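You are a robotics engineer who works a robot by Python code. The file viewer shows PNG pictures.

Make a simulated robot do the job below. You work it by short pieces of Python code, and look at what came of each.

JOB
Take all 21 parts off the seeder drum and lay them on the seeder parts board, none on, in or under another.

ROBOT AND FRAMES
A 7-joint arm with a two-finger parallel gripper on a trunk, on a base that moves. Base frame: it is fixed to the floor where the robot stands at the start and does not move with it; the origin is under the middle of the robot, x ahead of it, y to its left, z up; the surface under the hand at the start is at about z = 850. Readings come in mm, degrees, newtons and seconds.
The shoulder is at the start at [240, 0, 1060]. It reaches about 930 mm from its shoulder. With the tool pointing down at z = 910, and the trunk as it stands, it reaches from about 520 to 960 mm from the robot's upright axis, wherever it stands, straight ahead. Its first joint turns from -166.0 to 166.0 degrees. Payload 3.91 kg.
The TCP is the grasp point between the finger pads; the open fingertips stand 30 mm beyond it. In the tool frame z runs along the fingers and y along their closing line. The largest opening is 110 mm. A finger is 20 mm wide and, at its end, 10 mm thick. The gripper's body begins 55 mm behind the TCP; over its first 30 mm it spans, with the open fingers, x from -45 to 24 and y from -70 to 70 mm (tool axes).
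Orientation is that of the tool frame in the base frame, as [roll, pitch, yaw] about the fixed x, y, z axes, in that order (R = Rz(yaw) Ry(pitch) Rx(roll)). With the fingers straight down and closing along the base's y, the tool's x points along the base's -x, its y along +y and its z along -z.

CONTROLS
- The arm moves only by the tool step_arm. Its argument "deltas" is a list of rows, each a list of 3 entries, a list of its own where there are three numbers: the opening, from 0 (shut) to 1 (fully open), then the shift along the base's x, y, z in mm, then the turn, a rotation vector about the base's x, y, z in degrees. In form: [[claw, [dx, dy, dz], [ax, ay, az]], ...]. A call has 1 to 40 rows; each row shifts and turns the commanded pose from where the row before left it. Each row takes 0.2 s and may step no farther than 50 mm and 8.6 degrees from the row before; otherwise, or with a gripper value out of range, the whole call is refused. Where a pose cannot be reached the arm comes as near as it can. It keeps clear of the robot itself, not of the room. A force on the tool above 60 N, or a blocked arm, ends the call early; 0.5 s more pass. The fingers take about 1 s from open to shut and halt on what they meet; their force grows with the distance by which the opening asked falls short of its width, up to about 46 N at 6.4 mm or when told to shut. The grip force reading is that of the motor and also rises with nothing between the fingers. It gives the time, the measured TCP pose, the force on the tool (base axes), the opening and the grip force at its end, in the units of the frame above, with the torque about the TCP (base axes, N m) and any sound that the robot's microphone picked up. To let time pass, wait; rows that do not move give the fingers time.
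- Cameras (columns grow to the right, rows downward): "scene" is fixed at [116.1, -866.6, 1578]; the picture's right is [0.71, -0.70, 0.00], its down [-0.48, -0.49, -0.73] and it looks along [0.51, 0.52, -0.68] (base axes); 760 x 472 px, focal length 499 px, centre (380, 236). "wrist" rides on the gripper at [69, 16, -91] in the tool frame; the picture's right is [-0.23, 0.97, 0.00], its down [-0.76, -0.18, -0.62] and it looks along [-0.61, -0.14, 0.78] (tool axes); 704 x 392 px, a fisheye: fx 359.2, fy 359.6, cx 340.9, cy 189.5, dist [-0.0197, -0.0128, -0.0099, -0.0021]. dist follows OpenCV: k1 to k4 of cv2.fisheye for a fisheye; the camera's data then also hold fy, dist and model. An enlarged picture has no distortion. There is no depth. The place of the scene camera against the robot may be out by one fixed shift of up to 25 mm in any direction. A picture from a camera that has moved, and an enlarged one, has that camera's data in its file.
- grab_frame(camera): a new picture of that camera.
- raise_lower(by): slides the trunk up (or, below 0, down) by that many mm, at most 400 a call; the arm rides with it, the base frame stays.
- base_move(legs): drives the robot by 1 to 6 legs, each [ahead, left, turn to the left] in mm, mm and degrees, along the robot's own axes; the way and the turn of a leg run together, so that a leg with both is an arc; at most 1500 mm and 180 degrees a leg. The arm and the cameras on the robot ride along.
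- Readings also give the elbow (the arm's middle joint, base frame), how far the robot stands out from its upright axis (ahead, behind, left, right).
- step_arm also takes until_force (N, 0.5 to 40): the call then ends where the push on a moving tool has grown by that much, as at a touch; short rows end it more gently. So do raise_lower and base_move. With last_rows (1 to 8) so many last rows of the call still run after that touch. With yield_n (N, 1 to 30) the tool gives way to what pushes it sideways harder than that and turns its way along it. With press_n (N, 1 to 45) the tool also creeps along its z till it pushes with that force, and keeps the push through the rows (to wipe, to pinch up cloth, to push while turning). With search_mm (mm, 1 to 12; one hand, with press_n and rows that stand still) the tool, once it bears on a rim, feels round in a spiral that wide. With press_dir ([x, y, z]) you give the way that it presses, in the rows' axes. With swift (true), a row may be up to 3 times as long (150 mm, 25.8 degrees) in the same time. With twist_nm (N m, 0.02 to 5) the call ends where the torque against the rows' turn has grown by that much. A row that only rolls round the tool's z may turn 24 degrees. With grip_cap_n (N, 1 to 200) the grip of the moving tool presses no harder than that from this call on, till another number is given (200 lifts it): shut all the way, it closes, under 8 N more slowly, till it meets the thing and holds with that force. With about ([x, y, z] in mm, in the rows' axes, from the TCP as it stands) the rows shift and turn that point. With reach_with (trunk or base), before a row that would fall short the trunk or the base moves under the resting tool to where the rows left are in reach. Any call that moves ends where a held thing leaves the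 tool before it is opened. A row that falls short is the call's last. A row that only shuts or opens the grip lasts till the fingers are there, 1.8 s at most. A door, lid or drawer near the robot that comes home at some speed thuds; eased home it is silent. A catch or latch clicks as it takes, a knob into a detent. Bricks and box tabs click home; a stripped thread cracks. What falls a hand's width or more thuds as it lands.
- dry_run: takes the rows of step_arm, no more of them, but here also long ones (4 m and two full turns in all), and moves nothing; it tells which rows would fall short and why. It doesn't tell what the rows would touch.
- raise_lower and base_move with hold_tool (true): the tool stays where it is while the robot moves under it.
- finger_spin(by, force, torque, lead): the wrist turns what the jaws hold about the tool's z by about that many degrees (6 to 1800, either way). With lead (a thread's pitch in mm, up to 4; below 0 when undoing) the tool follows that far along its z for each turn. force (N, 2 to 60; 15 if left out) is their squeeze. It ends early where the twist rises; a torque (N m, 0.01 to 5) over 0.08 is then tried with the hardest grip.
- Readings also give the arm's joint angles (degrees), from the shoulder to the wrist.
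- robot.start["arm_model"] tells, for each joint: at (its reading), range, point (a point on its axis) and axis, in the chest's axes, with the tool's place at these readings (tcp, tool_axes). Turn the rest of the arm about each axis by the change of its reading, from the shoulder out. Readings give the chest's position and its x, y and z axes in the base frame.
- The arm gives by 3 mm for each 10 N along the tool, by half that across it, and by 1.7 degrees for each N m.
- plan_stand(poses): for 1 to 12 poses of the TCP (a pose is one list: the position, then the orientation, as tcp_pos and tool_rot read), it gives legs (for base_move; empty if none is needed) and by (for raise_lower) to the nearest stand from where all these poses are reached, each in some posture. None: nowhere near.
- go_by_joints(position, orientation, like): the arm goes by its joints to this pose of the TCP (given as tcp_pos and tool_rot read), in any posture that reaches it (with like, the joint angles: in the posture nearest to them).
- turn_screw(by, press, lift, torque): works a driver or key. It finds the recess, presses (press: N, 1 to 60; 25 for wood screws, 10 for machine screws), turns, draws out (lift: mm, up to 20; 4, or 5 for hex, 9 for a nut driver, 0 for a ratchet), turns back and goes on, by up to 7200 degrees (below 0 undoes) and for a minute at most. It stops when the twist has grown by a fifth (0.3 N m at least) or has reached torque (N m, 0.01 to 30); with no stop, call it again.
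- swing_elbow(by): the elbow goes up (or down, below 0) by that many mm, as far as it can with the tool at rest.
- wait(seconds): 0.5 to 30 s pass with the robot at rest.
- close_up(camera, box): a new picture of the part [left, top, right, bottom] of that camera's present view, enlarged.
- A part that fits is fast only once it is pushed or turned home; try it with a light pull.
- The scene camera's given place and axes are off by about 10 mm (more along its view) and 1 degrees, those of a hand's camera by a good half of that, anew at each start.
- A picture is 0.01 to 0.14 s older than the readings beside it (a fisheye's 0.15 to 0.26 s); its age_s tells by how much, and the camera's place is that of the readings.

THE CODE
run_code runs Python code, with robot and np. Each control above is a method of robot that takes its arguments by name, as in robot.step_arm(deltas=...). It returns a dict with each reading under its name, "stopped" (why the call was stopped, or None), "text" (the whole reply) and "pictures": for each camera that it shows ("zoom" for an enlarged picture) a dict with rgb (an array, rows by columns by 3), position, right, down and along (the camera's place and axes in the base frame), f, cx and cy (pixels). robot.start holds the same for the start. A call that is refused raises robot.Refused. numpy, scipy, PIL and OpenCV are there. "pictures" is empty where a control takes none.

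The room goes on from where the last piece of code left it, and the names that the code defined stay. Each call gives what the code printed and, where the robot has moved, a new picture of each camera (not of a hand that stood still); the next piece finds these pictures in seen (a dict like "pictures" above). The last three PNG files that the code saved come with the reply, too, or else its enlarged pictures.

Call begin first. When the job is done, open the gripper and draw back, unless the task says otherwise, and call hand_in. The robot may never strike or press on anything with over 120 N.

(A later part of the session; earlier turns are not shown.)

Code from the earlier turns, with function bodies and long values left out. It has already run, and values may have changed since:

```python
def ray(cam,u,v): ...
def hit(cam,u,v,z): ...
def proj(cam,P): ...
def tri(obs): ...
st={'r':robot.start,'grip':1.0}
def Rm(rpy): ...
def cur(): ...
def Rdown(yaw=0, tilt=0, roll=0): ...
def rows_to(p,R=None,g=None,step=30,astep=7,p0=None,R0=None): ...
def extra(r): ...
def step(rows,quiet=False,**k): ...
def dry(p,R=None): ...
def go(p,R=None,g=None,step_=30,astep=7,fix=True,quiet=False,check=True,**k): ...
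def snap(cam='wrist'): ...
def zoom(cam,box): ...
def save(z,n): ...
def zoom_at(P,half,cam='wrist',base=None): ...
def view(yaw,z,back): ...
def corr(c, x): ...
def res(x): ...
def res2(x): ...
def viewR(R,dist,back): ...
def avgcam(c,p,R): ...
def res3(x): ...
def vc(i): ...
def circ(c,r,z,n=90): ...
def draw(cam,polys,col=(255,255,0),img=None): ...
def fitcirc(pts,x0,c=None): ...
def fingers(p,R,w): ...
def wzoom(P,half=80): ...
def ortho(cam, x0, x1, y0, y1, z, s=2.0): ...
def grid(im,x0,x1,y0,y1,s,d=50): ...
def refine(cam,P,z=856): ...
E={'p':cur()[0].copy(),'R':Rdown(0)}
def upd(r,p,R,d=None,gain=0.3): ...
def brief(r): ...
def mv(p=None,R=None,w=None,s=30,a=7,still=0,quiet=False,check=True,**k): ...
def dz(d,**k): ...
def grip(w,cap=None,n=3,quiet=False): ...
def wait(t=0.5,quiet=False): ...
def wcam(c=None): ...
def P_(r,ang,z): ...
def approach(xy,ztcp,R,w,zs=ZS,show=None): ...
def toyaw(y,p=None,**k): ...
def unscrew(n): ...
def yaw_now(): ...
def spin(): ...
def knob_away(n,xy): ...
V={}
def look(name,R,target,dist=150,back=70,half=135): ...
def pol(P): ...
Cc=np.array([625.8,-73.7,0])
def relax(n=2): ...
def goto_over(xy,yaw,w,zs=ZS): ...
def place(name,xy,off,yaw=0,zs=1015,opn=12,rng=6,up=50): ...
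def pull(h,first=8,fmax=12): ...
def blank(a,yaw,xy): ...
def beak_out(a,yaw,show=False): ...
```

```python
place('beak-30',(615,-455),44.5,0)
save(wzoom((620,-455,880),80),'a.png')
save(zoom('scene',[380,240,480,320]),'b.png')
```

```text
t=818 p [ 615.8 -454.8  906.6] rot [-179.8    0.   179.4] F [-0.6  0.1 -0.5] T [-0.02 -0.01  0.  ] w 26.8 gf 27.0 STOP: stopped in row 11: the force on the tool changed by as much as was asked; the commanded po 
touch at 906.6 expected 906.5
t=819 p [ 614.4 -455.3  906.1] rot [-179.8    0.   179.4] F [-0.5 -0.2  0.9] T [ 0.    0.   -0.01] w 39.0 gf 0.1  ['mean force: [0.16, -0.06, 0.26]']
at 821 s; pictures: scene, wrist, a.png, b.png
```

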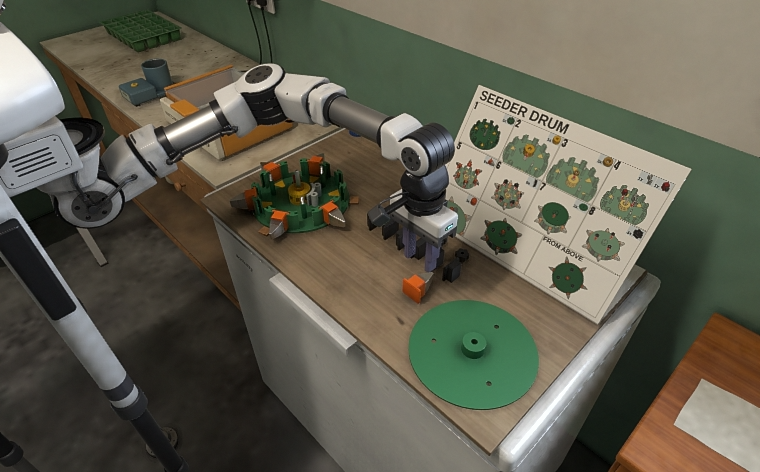

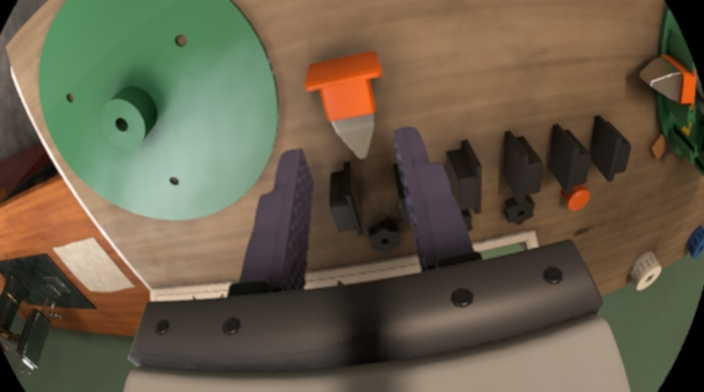

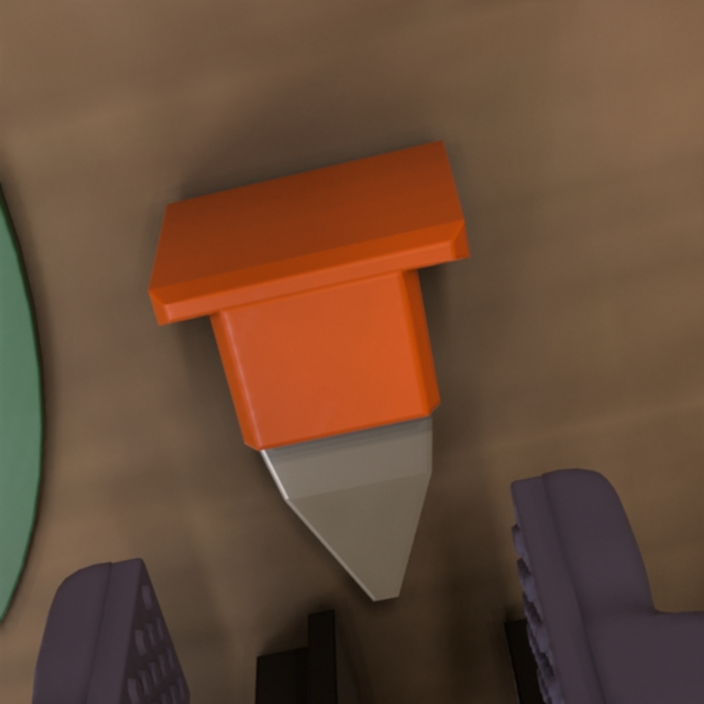

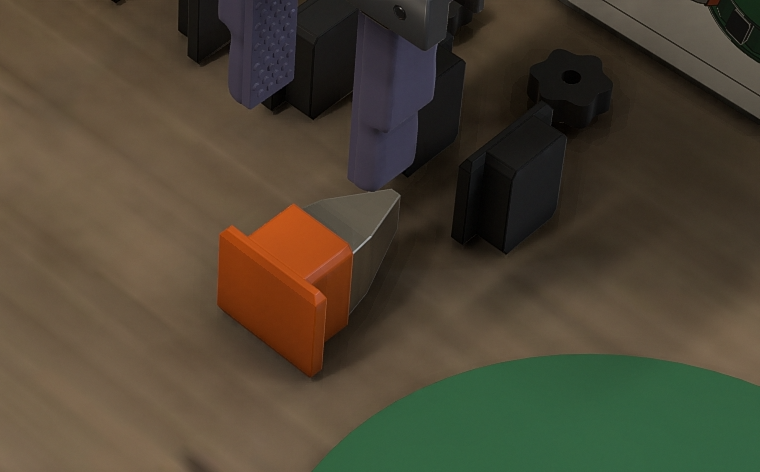

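```python
beak_out(270,90); place('beak270',(550,-455),44.5,0)
beak_out(30,30); place('beak30',(615,-397),44.5,0)
beak_out(90,90); place('beak90',(615,-339),44.5,0)
save(zoom('scene',[225,140,520,320]),'a.png')
```

```text
t=830 p [ 626.2 -192.   914.3] rot [179.9   0.  -89.7] F [ 0.3 -0.2  0.4] T [ 0.02 -0.02 -0.04] w 41.9 gf 0.1  
t=832 p [ 626.3 -192.1  914.1] rot [179.9   0.  -89.7] F [ 0.  -0.3 -0.3] T [-0.01  0.02  0.01] w 26.9 gf 27.7  ['mean force: [-0.06, 0.21, -0.12]']
t=840 p [ 626.2 -191.2  962.9] rot [179.9   0.  -89.7] F [ 1.3  0.4 -0.6] T [-0.01  0.03 -0.01] w 26.9 gf 26.8  
t=848 p [ 549.4 -454.3  907.2] rot [-179.9    0.1  180. ] F [-0.5  0.1 -0.1] T [-0.02  0.03 -0.02] w 26.9 gf 27.7 STOP: stopped in row 7: the force on the tool changed by as much as was asked; the commanded pos 
touch at 907.2 expected 906.5
t=850 p [ 549.4 -454.4  907.2] rot [-179.9    0.1  180. ] F [ 0.2  0.2 -0.2] T [-0.03  0.01 -0.02] w 39.1 gf 0.0  ['mean force: [-0.06, -0.12, 0.16]']
t=862 p [729.5 -15.7 915.2] rot [ 180.    0. -150.] F [ 0.8 -0.1 -0.2] T [0.   0.   0.04] w 42.1 gf 0.1  
t=864 p [729.3 -15.3 915.3] rot [ 179.9    0.  -149.9] F [ 0.1  0.1 -0.8] T [0.03 0.   0.03] w 27.1 gf 27.3  ['mean force: [0.0, 0.01, -0.15]']
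relax [-1.12  2.87 -1.55] [-0.16  0.4   0.  ]
t=873 p [727.4 -14.2 962.9] rot [ 179.8    0.1 -149.8] F [ 1.   0.2 -0.2] T [-0.02  0.02 -0.01] w 27.1 gf 27.3  
t=882 p [ 615.8 -396.5  906.9] rot [-179.9    0.3 -179.8] F [-0.1  1.  -0.5] T [ 0.01 -0.01  0.  ] w 27.1 gf 27.7 STOP: stopped in row 8: the force on the tool changed by as much as was asked; the commanded pos 
touch at 906.9 expected 906.5
t=884 p [ 615.9 -396.8  906.9] rot [ 179.8   -0.1 -179.8] F [ 0.   0.4 -0.2] T [-0.02 -0.01  0.  ] w 38.8 gf 0.0  ['mean force: [0.25, 0.03, 0.01]']
t=895 p [627.7  43.8 914.4] rot [179.8  -0.1 -89.9] F [-0.7 -0.9 -0.1] T [0.02 0.   0.  ] w 42.2 gf 0.0  
t=897 p [625.9  43.4 913.7] rot [179.7   0.  -90.1] F [-4.7 -0.8  0.8] T [ 0.    0.03 -0.03] w 26.7 gf 27.3  ['mean force: [-2.3, -0.23, 0.08]']
relax [-4.46 -0.06 -0.14] [-0.62 -0.01  0.  ]
relax [-2.37 -0.36 -1.07] [-0.33 -0.05  0.  ]
relax [-2.12 -0.47 -0.97] [-0.3  -0.07  0.  ]
t=907 p [625.2  43.1 962.8] rot [179.8   0.  -89.9] F [ 0.6 -0.5 -0.1] T [ 0.01  0.   -0.01] w 26.7 gf 27.1  
t=917 p [ 616.8 -338.5  905.4] rot [-179.6   -0.1 -180. ] F [-0.2  0.4  0.7] T [0.   0.01 0.  ] w 26.7 gf 27.2 STOP: stopped in row 10: the force on the tool changed by as much as was asked; the commanded po 
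touch at 905.4 expected 906.5
t=918 p [ 616.8 -338.5  905.4] rot [-179.6   -0.1 -180. ] F [-0.7  0.  -0.4] T [-0.01 -0.03  0.01] w 39.0 gf 0.0  ['mean force: [0.06, 0.1, 0.28]']
at 921 s; pictures: scene, wrist, a.png
```

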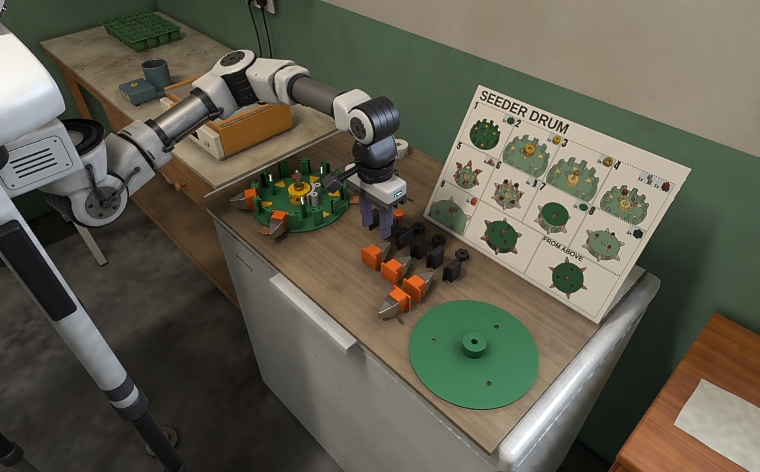

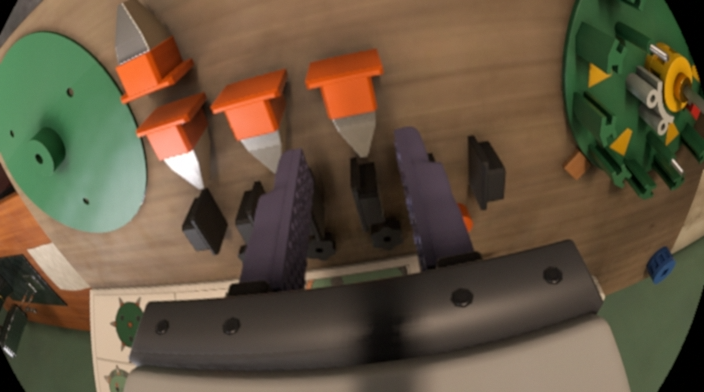

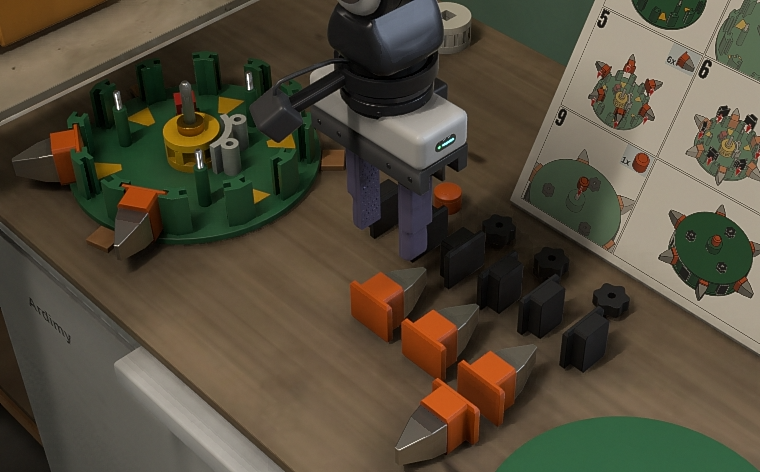

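```python
beak_out(210,30); place('beak210',(550,-397),44.5,0)
beak_out(150,150); place('beak150',(615,-281),44.5,0)
save(zoom('scene',[225,140,520,320]),'a.png')
```

```text
t=928 p [ 524.1 -129.7  914.6] rot [-179.8    0.  -149.9] F [ 0.7  0.3 -0.8] T [-0.01 -0.03 -0.01] w 42.0 gf 0.1  
t=930 p [ 523.6 -131.6  915. ] rot [-179.8    0.5 -149.9] F [ 0.8 -0.2 -0.4] T [-0.03  0.   -0.02] w 27.1 gf 26.6  ['mean force: [0.3, -0.78, 0.26]']
relax [ 2.55  1.27 -0.99] [0.36 0.18 0.  ]
relax [ 2.12  1.56 -0.9 ] [0.3  0.22 0.  ]
relax [-2.25 -1.21 -1.15] [-0.32 -0.17  0.  ]
t=940 p [ 523.1 -131.9  963.9] rot [-179.9    0.5 -149.9] F [ 0.4  0.  -0.4] T [ 0.02 -0.04  0.  ] w 27.1 gf 27.4  
t=949 p [ 548.8 -397.8  907.5] rot [ 179.7   -0.3 -179.9] F [ 0.9 -0.6  0.8] T [-0.02  0.03  0.  ] w 27.1 gf 27.1 STOP: stopped in row 9: the force on the tool changed by as much as was asked; the commanded pos 
touch at 907.5 expected 906.5
t=950 p [ 548.8 -397.8  907.5] rot [179.7  -0.2 179.5] F [0.  0.4 0.2] T [ 0.01 -0.02  0.  ] w 38.8 gf 0.0  ['mean force: [-0.13, -0.01, 0.09]']
t=963 p [526.5 -15.1 916.2] rot [179.8  -0.3 -30.3] F [-0.3 -0.7  0.4] T [-0.01 -0.01 -0.02] w 41.9 gf 0.1  
t=965 p [526.5 -15.4 916.2] rot [180.    0.  -30.1] F [-0.4 -1.3 -0.7] T [-0.02  0.04 -0.04] w 26.6 gf 27.3  ['mean force: [-0.45, -0.71, 0.17]']
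relax [ 2.37 -1.6  -1.32] [ 0.33 -0.22  0.  ]
relax [ 3.02 -1.39 -1.3 ] [ 0.42 -0.19  0.  ]
t=974 p [525.8 -15.6 963. ] rot [-179.9    0.1  -30.1] F [-0.5  0.3 -0.6] T [0.   0.   0.01] w 26.6 gf 27.6  
t=986 p [ 613.7 -282.7  907.7] rot [-179.8    0.4 -179.8] F [0.1 0.4 0.1] T [-0.03  0.03  0.  ] w 26.6 gf 27.2 STOP: stopped in row 8: the force on the tool changed by as much as was asked; the commanded pos 
touch at 907.7 expected 906.5
t=987 p [ 613.9 -282.9  907.7] rot [ 179.7    0.1 -179.8] F [1.1 0.1 0.7] T [0.01 0.01 0.  ] w 38.8 gf 0.1  ['mean force: [0.22, -0.04, 0.08]']
at 990 s; pictures: scene, wrist, a.png
```

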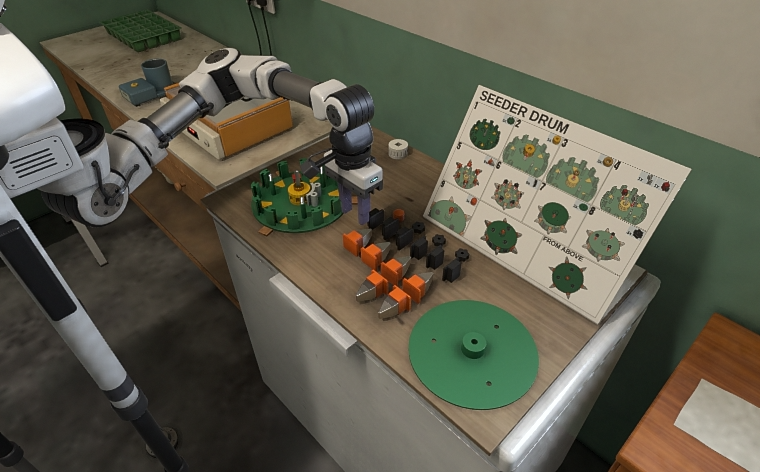

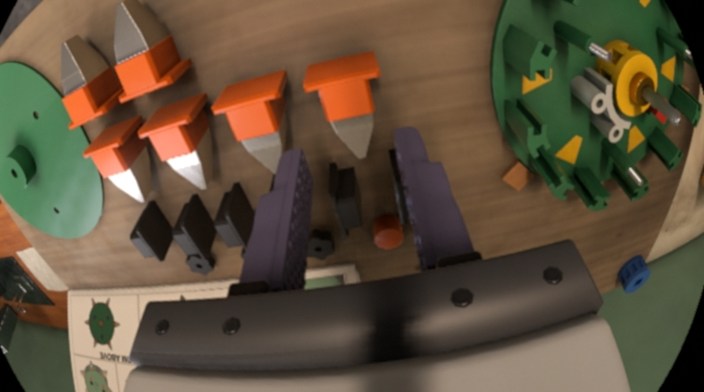

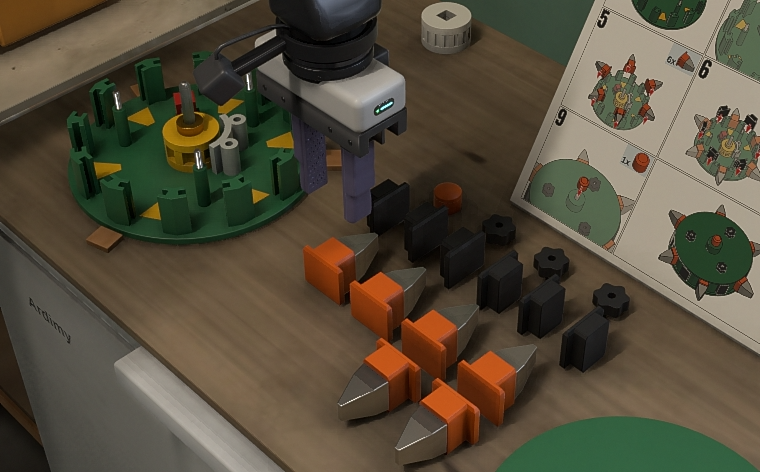

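```python
mv((614,-283,1020),w=110,quiet=True)
save(look('a',Rdown(0,25),P_(10,0,895),120,60,95),'a.png')
mv((620,-73,1040),Rdown(70),quiet=True)
save(look('b',Rdown(150),P_(10,0,895),110,25,95),'b.png')
mv((620,-73,1040),Rdown(200),quiet=True)
save(look('c',Rdown(245),P_(10,0,895),110,25,95),'c.png')
```

```text
a [ 632.22  -63.43 1028.96] [-46.3, 107.5, 80.9, 102.1, 48.8, 107.3, 117.7]
b [ 652.8   -95.17 1005.  ] [-48.3, 111.0, 79.7, 114.4, 66.8, 90.2, -38.0]
c [ 655.51  -55.58 1005.39] [-53.8, 110.1, 78.8, 115.1, 67.1, 91.3, -128.5]
at 1003 s; pictures: scene, wrist, a.png, b.png, c.png
```

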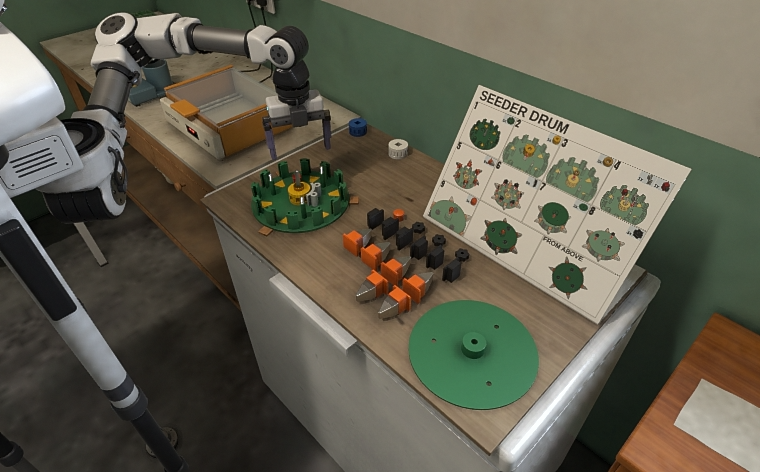

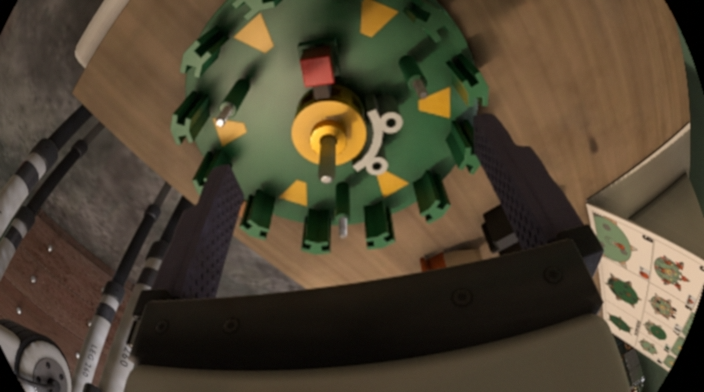

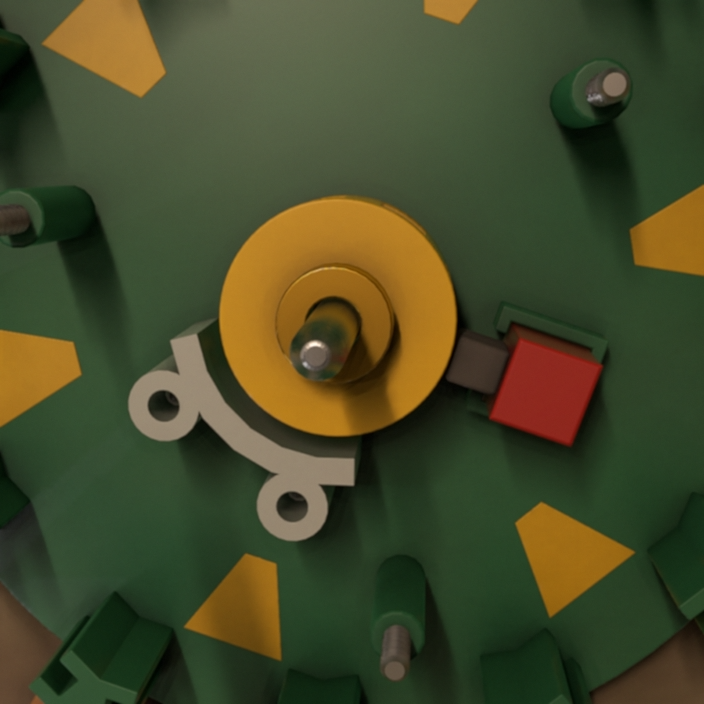

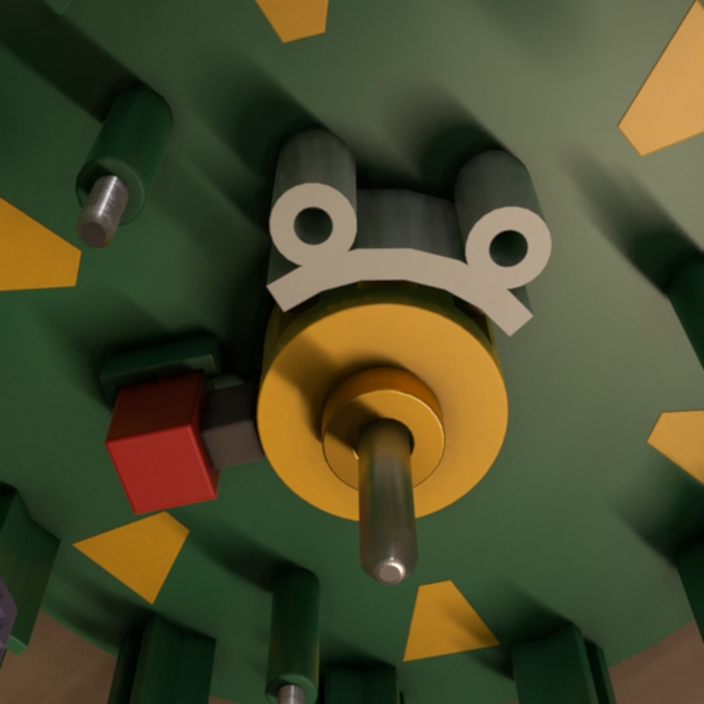

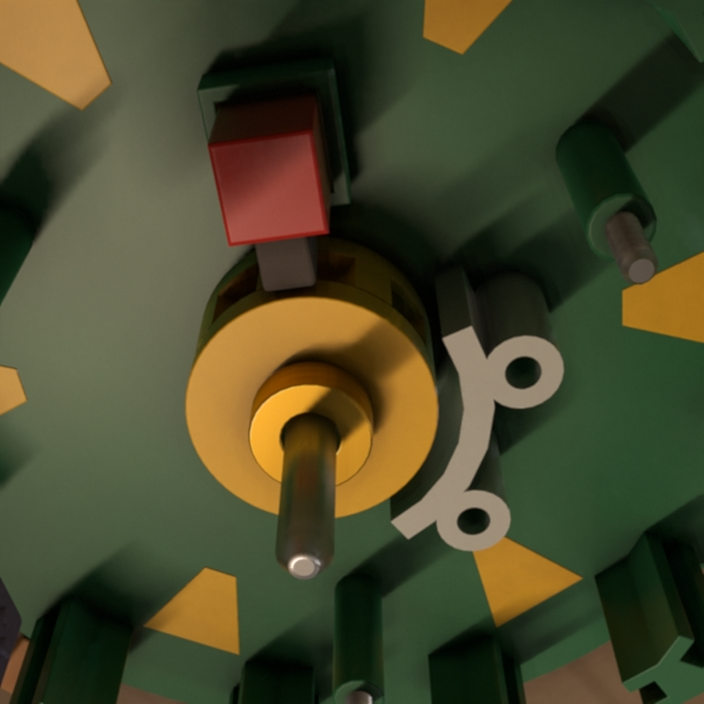

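```python
A,B,Cv=V['a'],V['b'],V['c']
pts={'eyeA':[(163,406),(508,248),(473,521)],'eyeB':[(292,507),(313,226),(522,372)],
'red1':[(519,337),(218,499),(229,246)],'red2':[(603,363),(136,514),(210,146)],'red3':[(572,446),(107,441),(313,131)],'red4':[(488,418),(197,427),(329,234)],
'endA_out':[(170,341),(533,316),(408,540)],'endA_in':[(196,333),(511,336),(390,521)],'endB_out':[(354,486),(267,286),(471,325)],'endB_in':[(354,459),(283,311),(442,338)],
'axle':[(315,354),(390,571),(303,566)],'roller':[(338,317),(383,411),(312,406)],'ring':[(334,323),(383,437),(311,433)],'pocket':[(608,342),None,(198,88)],'brushtip':[(446,380),(257,412),(316,286)]}
G={}
for n,l in pts.items():
    P,e=tri([(c,*uv) for c,uv in zip((A,B,Cv),l) if uv]); G[n]=P; print(n,P,e,pol(P))
o=ortho(A,Cc[0]-70,Cc[0]+90,Cc[1]-80,Cc[1]+80,899.5,6)
save(grid(o,Cc[0]-70,Cc[0]+90,Cc[1]-80,Cc[1]+80,6,10),'a.png')
print('roller R',[np.linalg.norm(hit(B,u,v,G['roller'][2])-G['roller']) for u,v in [(258,410),(508,410),(383,303)]])
print('ring R',[np.linalg.norm(hit(B,u,v,G['ring'][2])-G['ring']) for u,v in [(323,437),(445,437),(383,388)]])
print('eye R',[np.linalg.norm(hit(B,u,v,G['eyeB'][2])-G['eyeB']) for u,v in [(270,226),(357,226),(313,182)]])
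```

```text
eyeA [ 636.26 -113.72  898.32] [0.48 0.9  0.46] (np.float64(41.4), np.float64(-75.3))
eyeB [663.34 -91.08 898.37] [0.46 0.81 0.43] (np.float64(41.4), np.float64(-24.8))
red1 [636.22 -37.19 900.25] [0.45 0.61 0.21] (np.float64(38.0), np.float64(74.1))
red2 [645.11 -21.86 899.89] [0.53 0.68 0.44] (np.float64(55.3), np.float64(69.6))
red3 [660.67 -30.86 900.04] [0.2  0.51 0.45] (np.float64(55.2), np.float64(50.9))
red4 [651.3  -46.52 900.49] [0.14 0.09 0.11] (np.float64(37.3), np.float64(46.8))
endA_out [ 622.87 -108.89  898.75] [0.41 0.9  0.52] (np.float64(35.3), np.float64(-94.8))
endA_in [ 622.35 -103.18  897.98] [0.39 0.72 0.36] (np.float64(29.7), np.float64(-96.7))
endB_out [661.16 -76.99 898.41] [0.35 0.68 0.39] (np.float64(35.5), np.float64(-5.3))
endB_in [655.45 -75.72 898.4 ] [0.49 0.92 0.48] (np.float64(29.7), np.float64(-3.9))
axle [625.41 -73.43 947.6 ] [0.52 0.98 0.55] (np.float64(0.5), np.float64(145.0))
roller [625.42 -73.41 894.35] [0.35 0.7  0.38] (np.float64(0.5), np.float64(142.5))
ring [625.51 -73.43 904.75] [0.49 0.95 0.49] (np.float64(0.4), np.float64(137.2))
pocket [644.05 -17.39 877.75] [0.21 0.21] (np.float64(59.2), np.float64(72.0))
brushtip [642.56 -54.23 894.33] [0.48 0.73 0.89] (np.float64(25.7), np.float64(49.3))
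roller R [np.float64(25.695926857242423), np.float64(24.39745841314021), np.float64(23.533856560919705)]
ring R [np.float64(12.499723093801947), np.float64(11.126253082258017), np.float64(11.134383424321229)]
eye R [np.float64(8.397512203094674), np.float64(7.049114410978439), np.float64(8.156190656469684)]
at 1003 s; pictures: a.png
```

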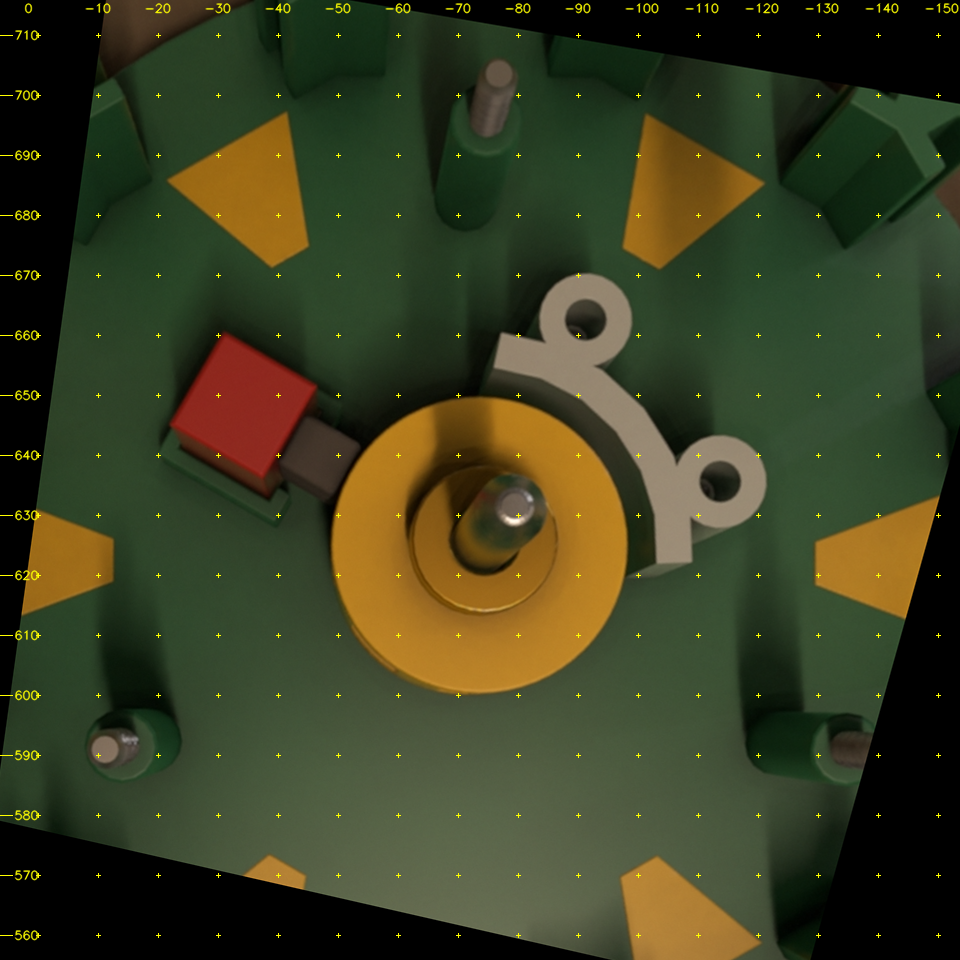

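```python
Pb=np.mean([G['red%d'%i] for i in (1,2,3,4)],0); print(Pb)
goto_over(Pb,60,33,zs=1015)
approach(Pb,914,Rdown(60),33,zs=1015)
wait(quiet=True); save(wzoom(Pb,80),'b.png')
r=grip(0,cap=22,n=4)
assert 15<r['width']<22
relax()
pull(36)
wait()
save(zoom('scene',[260,150,350,215]),'a.png')
```

```text
[648.32 -34.1  900.17]
t=1014 p [650.8 -36.3 913.5] rot [ 179.8    0.  -120.2] F [ 0.1  0.6 -1. ] T [-0.02  0.01 -0.02] w 33.0 gf 0.0  
t=1017 p [650.7 -36.  913.7] rot [ 179.8    0.  -120.2] F [ 0.3  0.4 -0.2] T [ 0.01 -0.03 -0.03] w 17.0 gf 22.4  ['mean force: [0.0, -0.06, -0.02]']
t=1024 p [649.7 -35.  950.2] rot [ 179.8    0.  -120.2] F [-0.8  0.1 -0.1] T [-0.03 -0.02 -0.02] w 17.0 gf 21.4  
t=1024 p [649.6 -35.1 950.1] rot [ 179.8    0.  -120.2] F [-0.9  0.  -0.8] T [-0.02  0.    0.01] w 17.0 gf 22.4  ['mean force: [0.41, -0.14, -0.03]']
at 1024 s; pictures: scene, wrist, b.png, a.png
```

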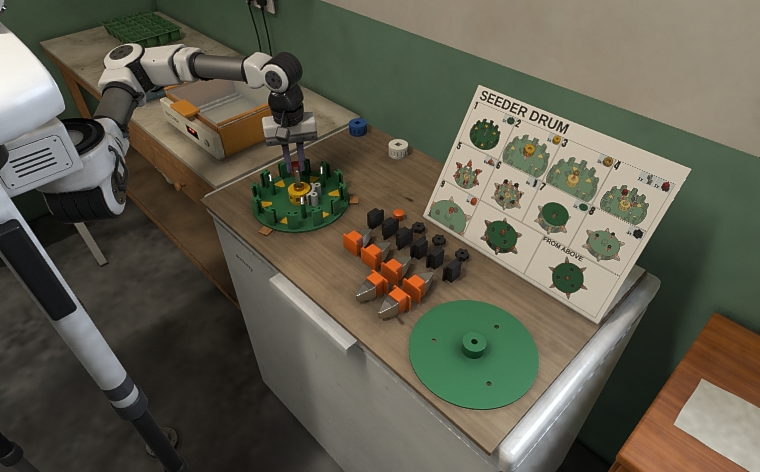

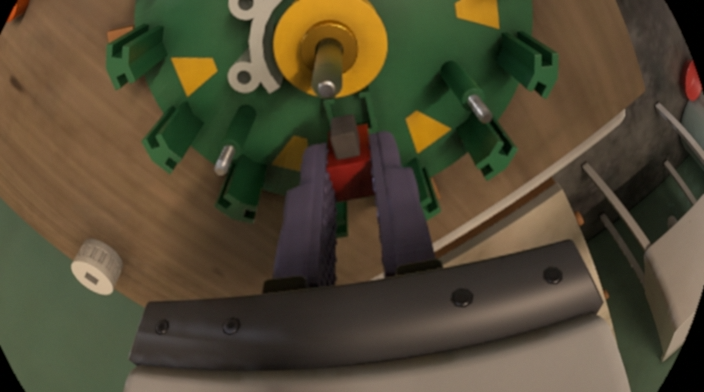

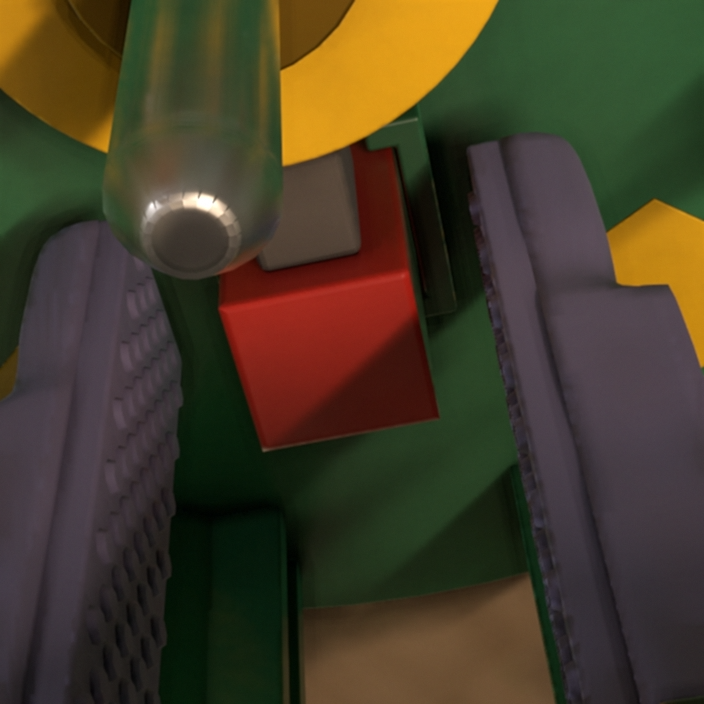

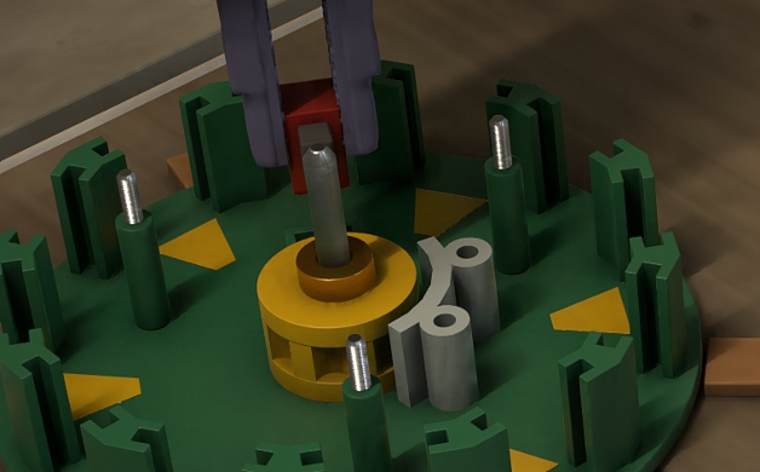

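```python
place('brush',(748,-213),43.5,0)
save(wzoom((748,-213,880),80),'a.png')
eA,eB=G['eyeA'],G['eyeB']; mid=(eA+eB)/2; t=(eB-eA)[:2]; t/=np.linalg.norm(t); u=np.array([t[1],-t[0]])
ang=np.degrees(np.arctan2(u[1],u[0])); Pg=mid[:2]-5*u; print(mid,ang,Pg)
goto_over(Pg,ang+180,60,zs=1015)
mv((Pg[0],Pg[1],975),s=10); mv((Pg[0],Pg[1],965),s=4); wait(quiet=True)
z=wzoom(mid,90)
L=fingers(np.array([Pg[0],Pg[1],928.4]),E['R'],60)
save(draw(z,[L[1],L[3],circ(eA,7.7,898.4),circ(eB,7.7,898.4)]),'b.png')
```

```text
t=1033 p [ 747.4 -212.1  906.5] rot [-180.     0.2  179.9] F [0.1 0.2 0.1] T [-0.01  0.02  0.  ] w 17.0 gf 22.4 STOP: stopped in row 10: the force on the tool changed by as much as was asked; the commanded po 
touch at 906.5 expected 905.5
t=1035 p [ 747.4 -212.1  906.5] rot [-180.     0.2  179.9] F [-0.5 -0.1  0.1] T [-0.05  0.01 -0.03] w 29.2 gf 0.0  ['mean force: [-0.05, 0.0, 0.05]']
[ 649.8  -102.4   898.34] -50.098345765433535 [646.6  -98.56]
t=1044 p [646.1 -96.7 977.5] rot [-179.9   -0.2  -50.2] F [ 0.4  0.3 -0.1] T [-0.03  0.02  0.  ] w 60.2 gf 0.0  
t=1045 p [647.3 -96.8 966.7] rot [-179.9   -0.2  -50.2] F [ 0.6 -0.5 -0.2] T [0.03 0.01 0.  ] w 60.2 gf 0.0
at 1045 s; pictures: scene, wrist, a.png, b.png
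```

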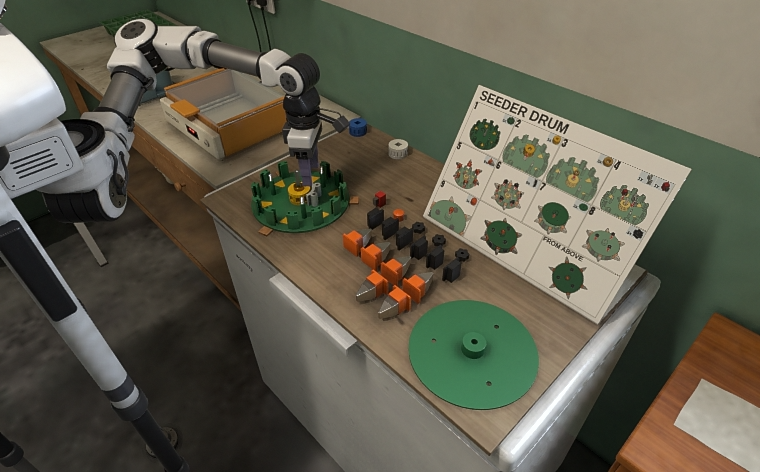

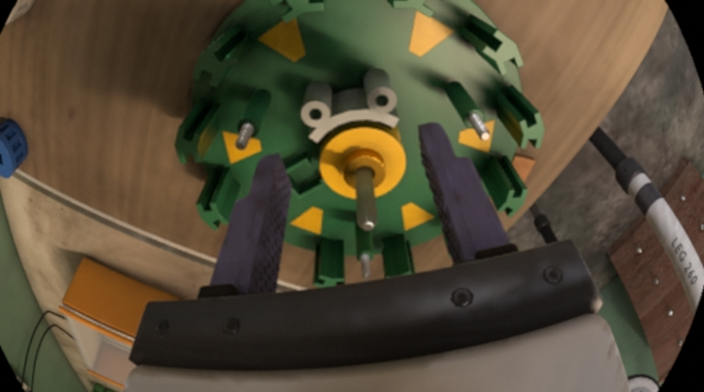

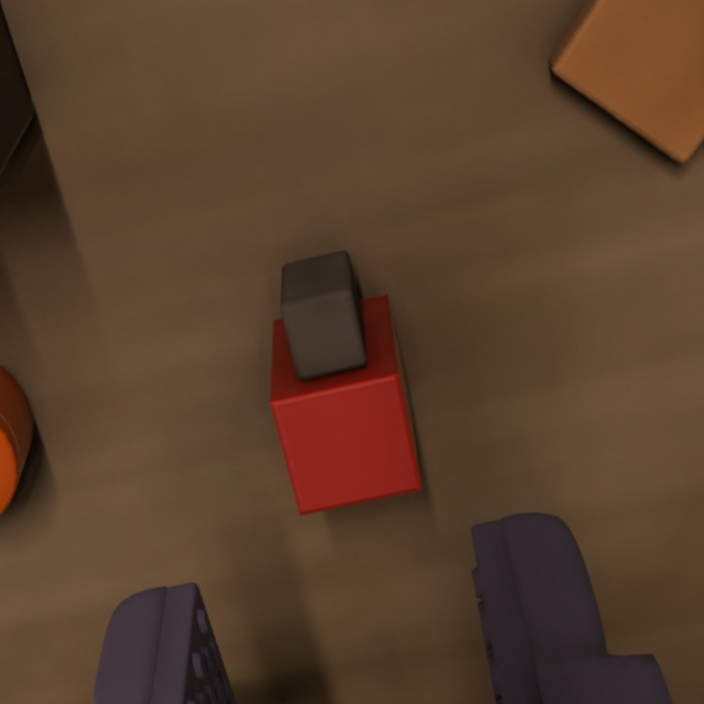

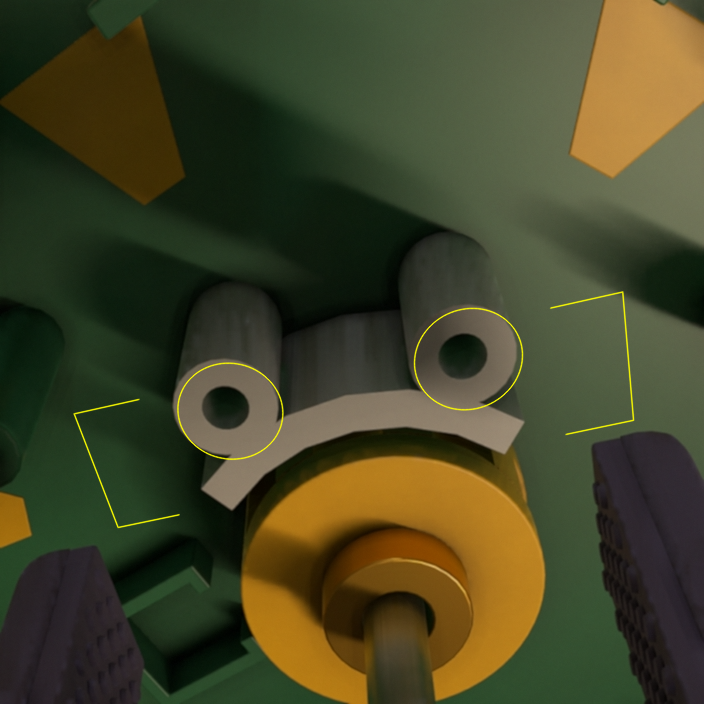

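```python
r=mv((Pg[0],Pg[1],914),s=3,until_force=4)
assert not r['stopped']
r=grip(0,cap=22,n=4)
assert 46<r['width']<54
relax()
pull(40)
wait()
save(zoom('scene',[260,150,350,215]),'a.png')
```

```text
t=1049 p [646.6 -96.6 912.7] rot [-179.9   -0.2  -50.2] F [-0.3 -0.2 -0.5] T [-0.01 -0.03 -0.01] w 60.2 gf 0.1  
t=1052 p [646.1 -96.7 912.8] rot [-180.    -0.2  -50.2] F [ 0.1 -0.4  0. ] T [-0.02  0.06  0.01] w 49.9 gf 21.7  ['mean force: [-0.14, 0.01, -0.06]']
t=1059 p [646.6 -97.  954.6] rot [-179.9   -0.2  -50.2] F [ 0.  -0.3 -0.1] T [0.03 0.01 0.  ] w 49.9 gf 21.3  
t=1059 p [646.6 -97.  954.6] rot [-180.    -0.2  -50.2] F [ 0.4 -0.3 -1. ] T [ 0.03  0.   -0.01] w 49.9 gf 21.6  ['mean force: [-0.1, -0.26, -0.35]']
at 1059 s; pictures: scene, wrist, a.png
```

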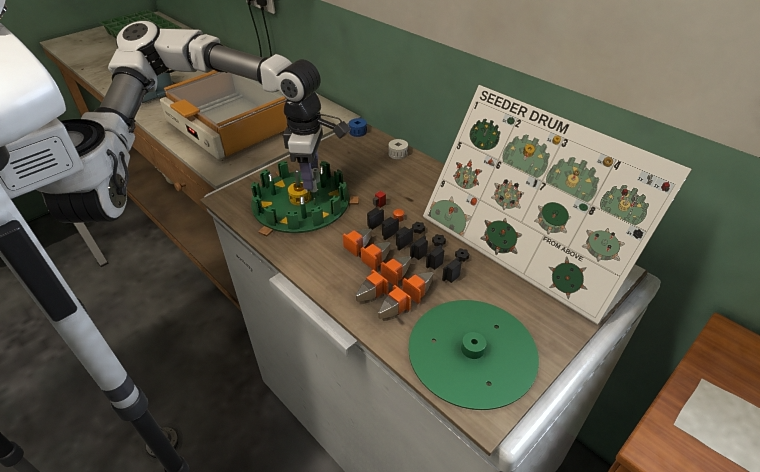

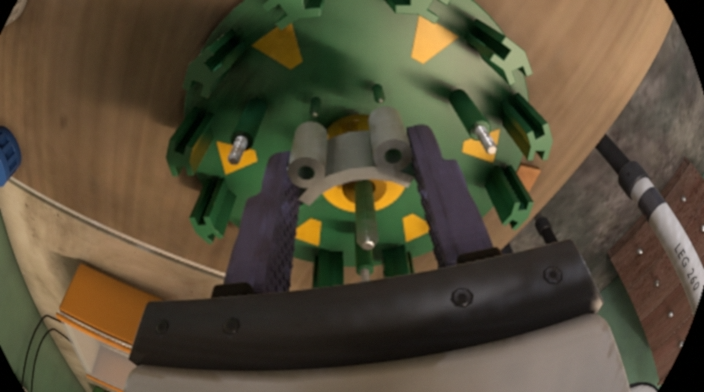

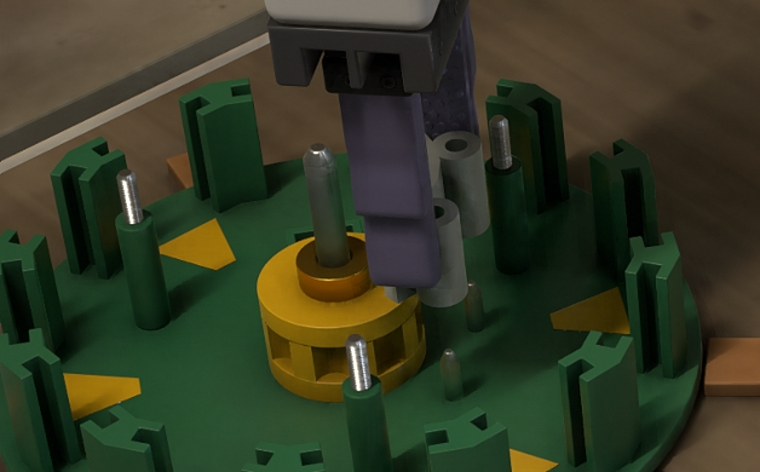

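```python
place('guide',(548,-237),43,0)
save(wzoom((548,-237,880),80),'b.png')
Ax=np.array([625.5,-73.5,0])
goto_over(Ax,0,40,zs=1015)
approach(Ax,926.8,Rdown(0),40,zs=1015)
r=grip(0,cap=22,n=4)
assert 20<r['width']<27
relax()
pull(62)
wait()
save(zoom('scene',[260,140,350,215]),'a.png')
```

```text
t=1071 p [ 547.2 -236.3  906.5] rot [-179.9   -0.1 -179.8] F [ 0.1 -0.3 -0.5] T [0.02 0.04 0.  ] w 49.9 gf 22.2 STOP: stopped in row 9: the force on the tool changed by as much as was asked; the commanded pos 
touch at 906.5 expected 905.0
t=1072 p [ 547.2 -236.4  906.6] rot [ 179.9    0.  -179.8] F [ 0.1  0.5 -0.1] T [-0.04 -0.02  0.03] w 62.1 gf 0.0  ['mean force: [0.17, -0.02, 0.13]']
t=1083 p [626.5 -73.6 929.6] rot [179.9   0.  180. ] F [-0.8 -0.3  0.6] T [-0.04  0.02  0.01] w 40.4 gf 0.1 STOP: stopped in row 9: the force on the tool changed by as much as was asked; the commanded pos 
Traceback (most recent call last):
  File "code51", line 6, in <module>
    approach(Ax,926.8,Rdown(0),40,zs=1015)
    ~~~~~~~~^^^^^^^^^^^^^^^^^^^^^^^^^^^^^^
  File "code21", line 8, in approach
    if r['stopped']: raise RuntimeError('touch on the way down')
                     ^^^^^^^^^^^^^^^^^^^^^^^^^^^^^^^^^^^^^^^^^^^
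RuntimeError: touch on the way down
at 1083 s; pictures: scene, wrist, b.png
```

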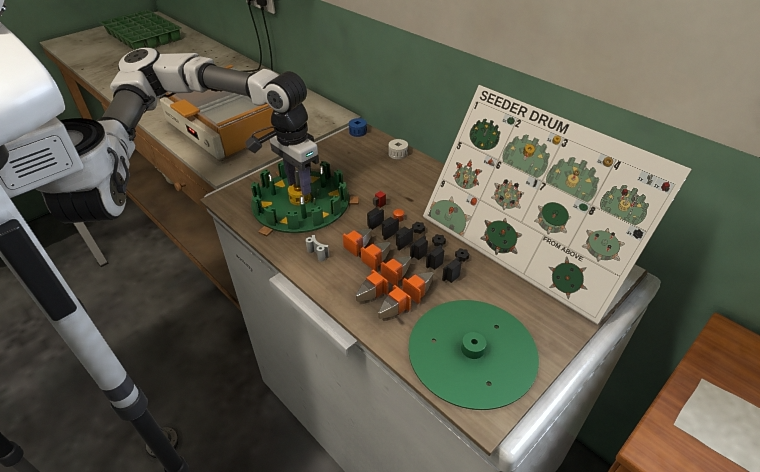

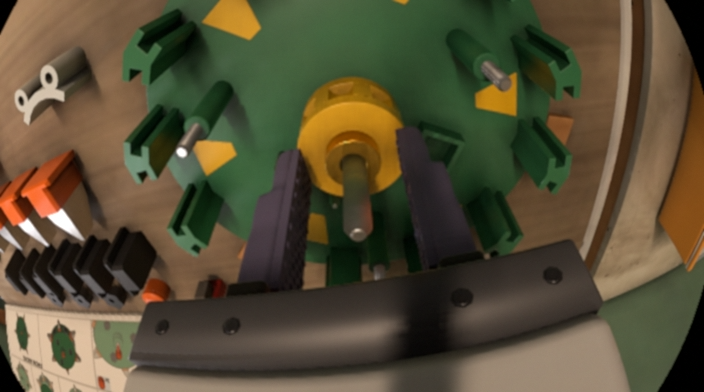

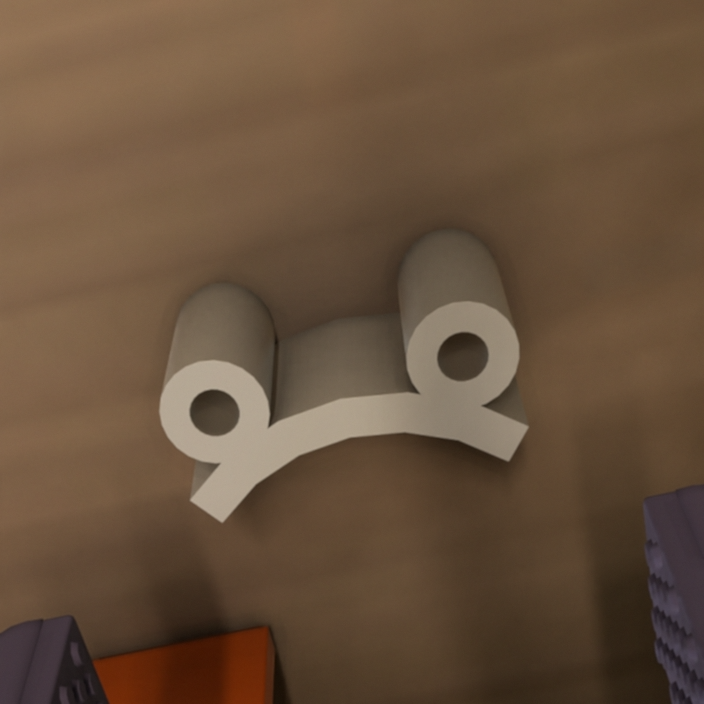

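```python
wait()
z=wzoom(P_(0,0,900),70); save(draw(z,[circ(Ax,24.5,894.5),circ(Ax,11.7,905)]),'b.png')
save(zoom('scene',[265,160,345,215]),'a.png')
```

```text
t=1083 p [626.5 -73.6 929.6] rot [179.9   0.  180. ] F [-0.3  0.6  0.9] T [-0.02  0.03  0.03] w 40.4 gf 0.1  ['mean force: [-0.43, -0.06, 0.32]']
at 1083 s; pictures: scene, wrist, b.png, a.png
```

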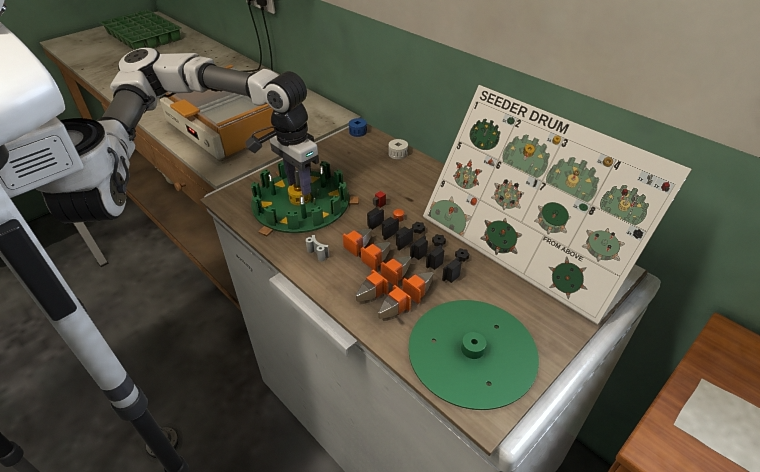

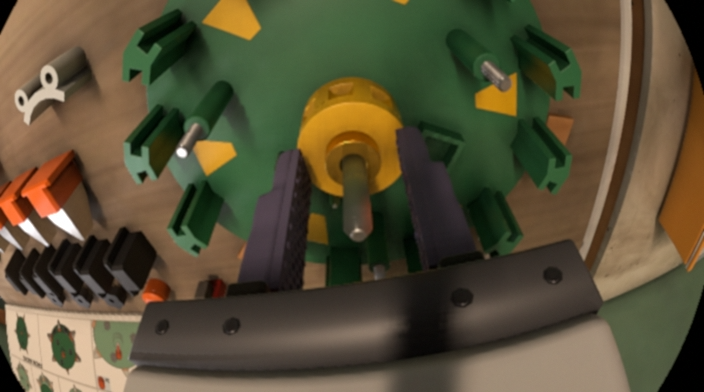

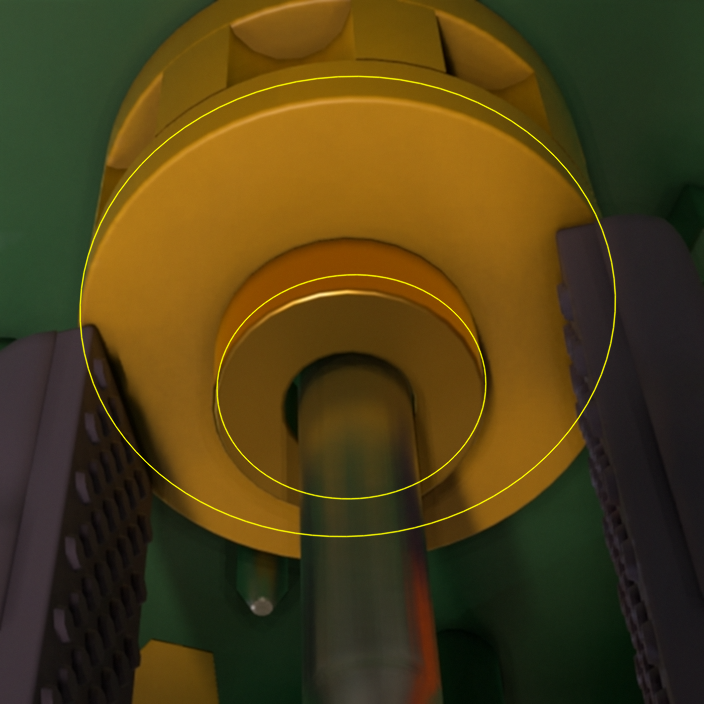

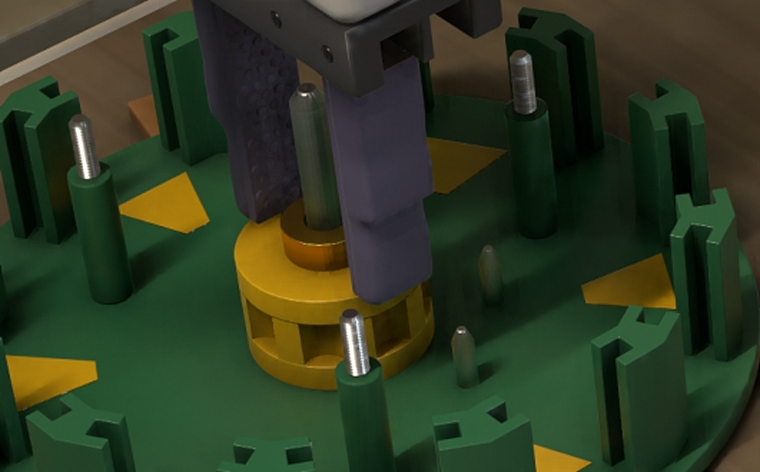

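```python
mv((E['p'][0]-0.3,E['p'][1],E['p'][2]+0.7),quiet=True)
zr=E['p'][2]
r=grip(0,cap=22,n=4)
assert 20<r['width']<27
relax()
pull(60)
wait()
save(zoom('scene',[260,140,350,215]),'a.png')
```

```text
t=1086 p [624.8 -74.4 931.4] rot [179.8   0.  180. ] F [1.5 0.5 0.4] T [-0.01 -0.01  0.01] w 22.9 gf 22.9  ['mean force: [-0.03, 0.53, 0.04]']
relax [ 0.08  2.97 -0.98] [0.01 0.42 0.  ]
t=1097 p [624.9 -73.4 991.5] rot [ 179.7    0.  -180. ] F [0.7 0.4 0.2] T [0.01 0.03 0.03] w 22.9 gf 22.5  
t=1098 p [624.9 -73.4 991.4] rot [ 179.7    0.  -180. ] F [-0.5  0.1  0.7] T [-0.01  0.01 -0.03] w 22.9 gf 22.4  ['mean force: [-0.01, -0.07, -0.15]']
at 1098 s; pictures: scene, wrist, a.png
```

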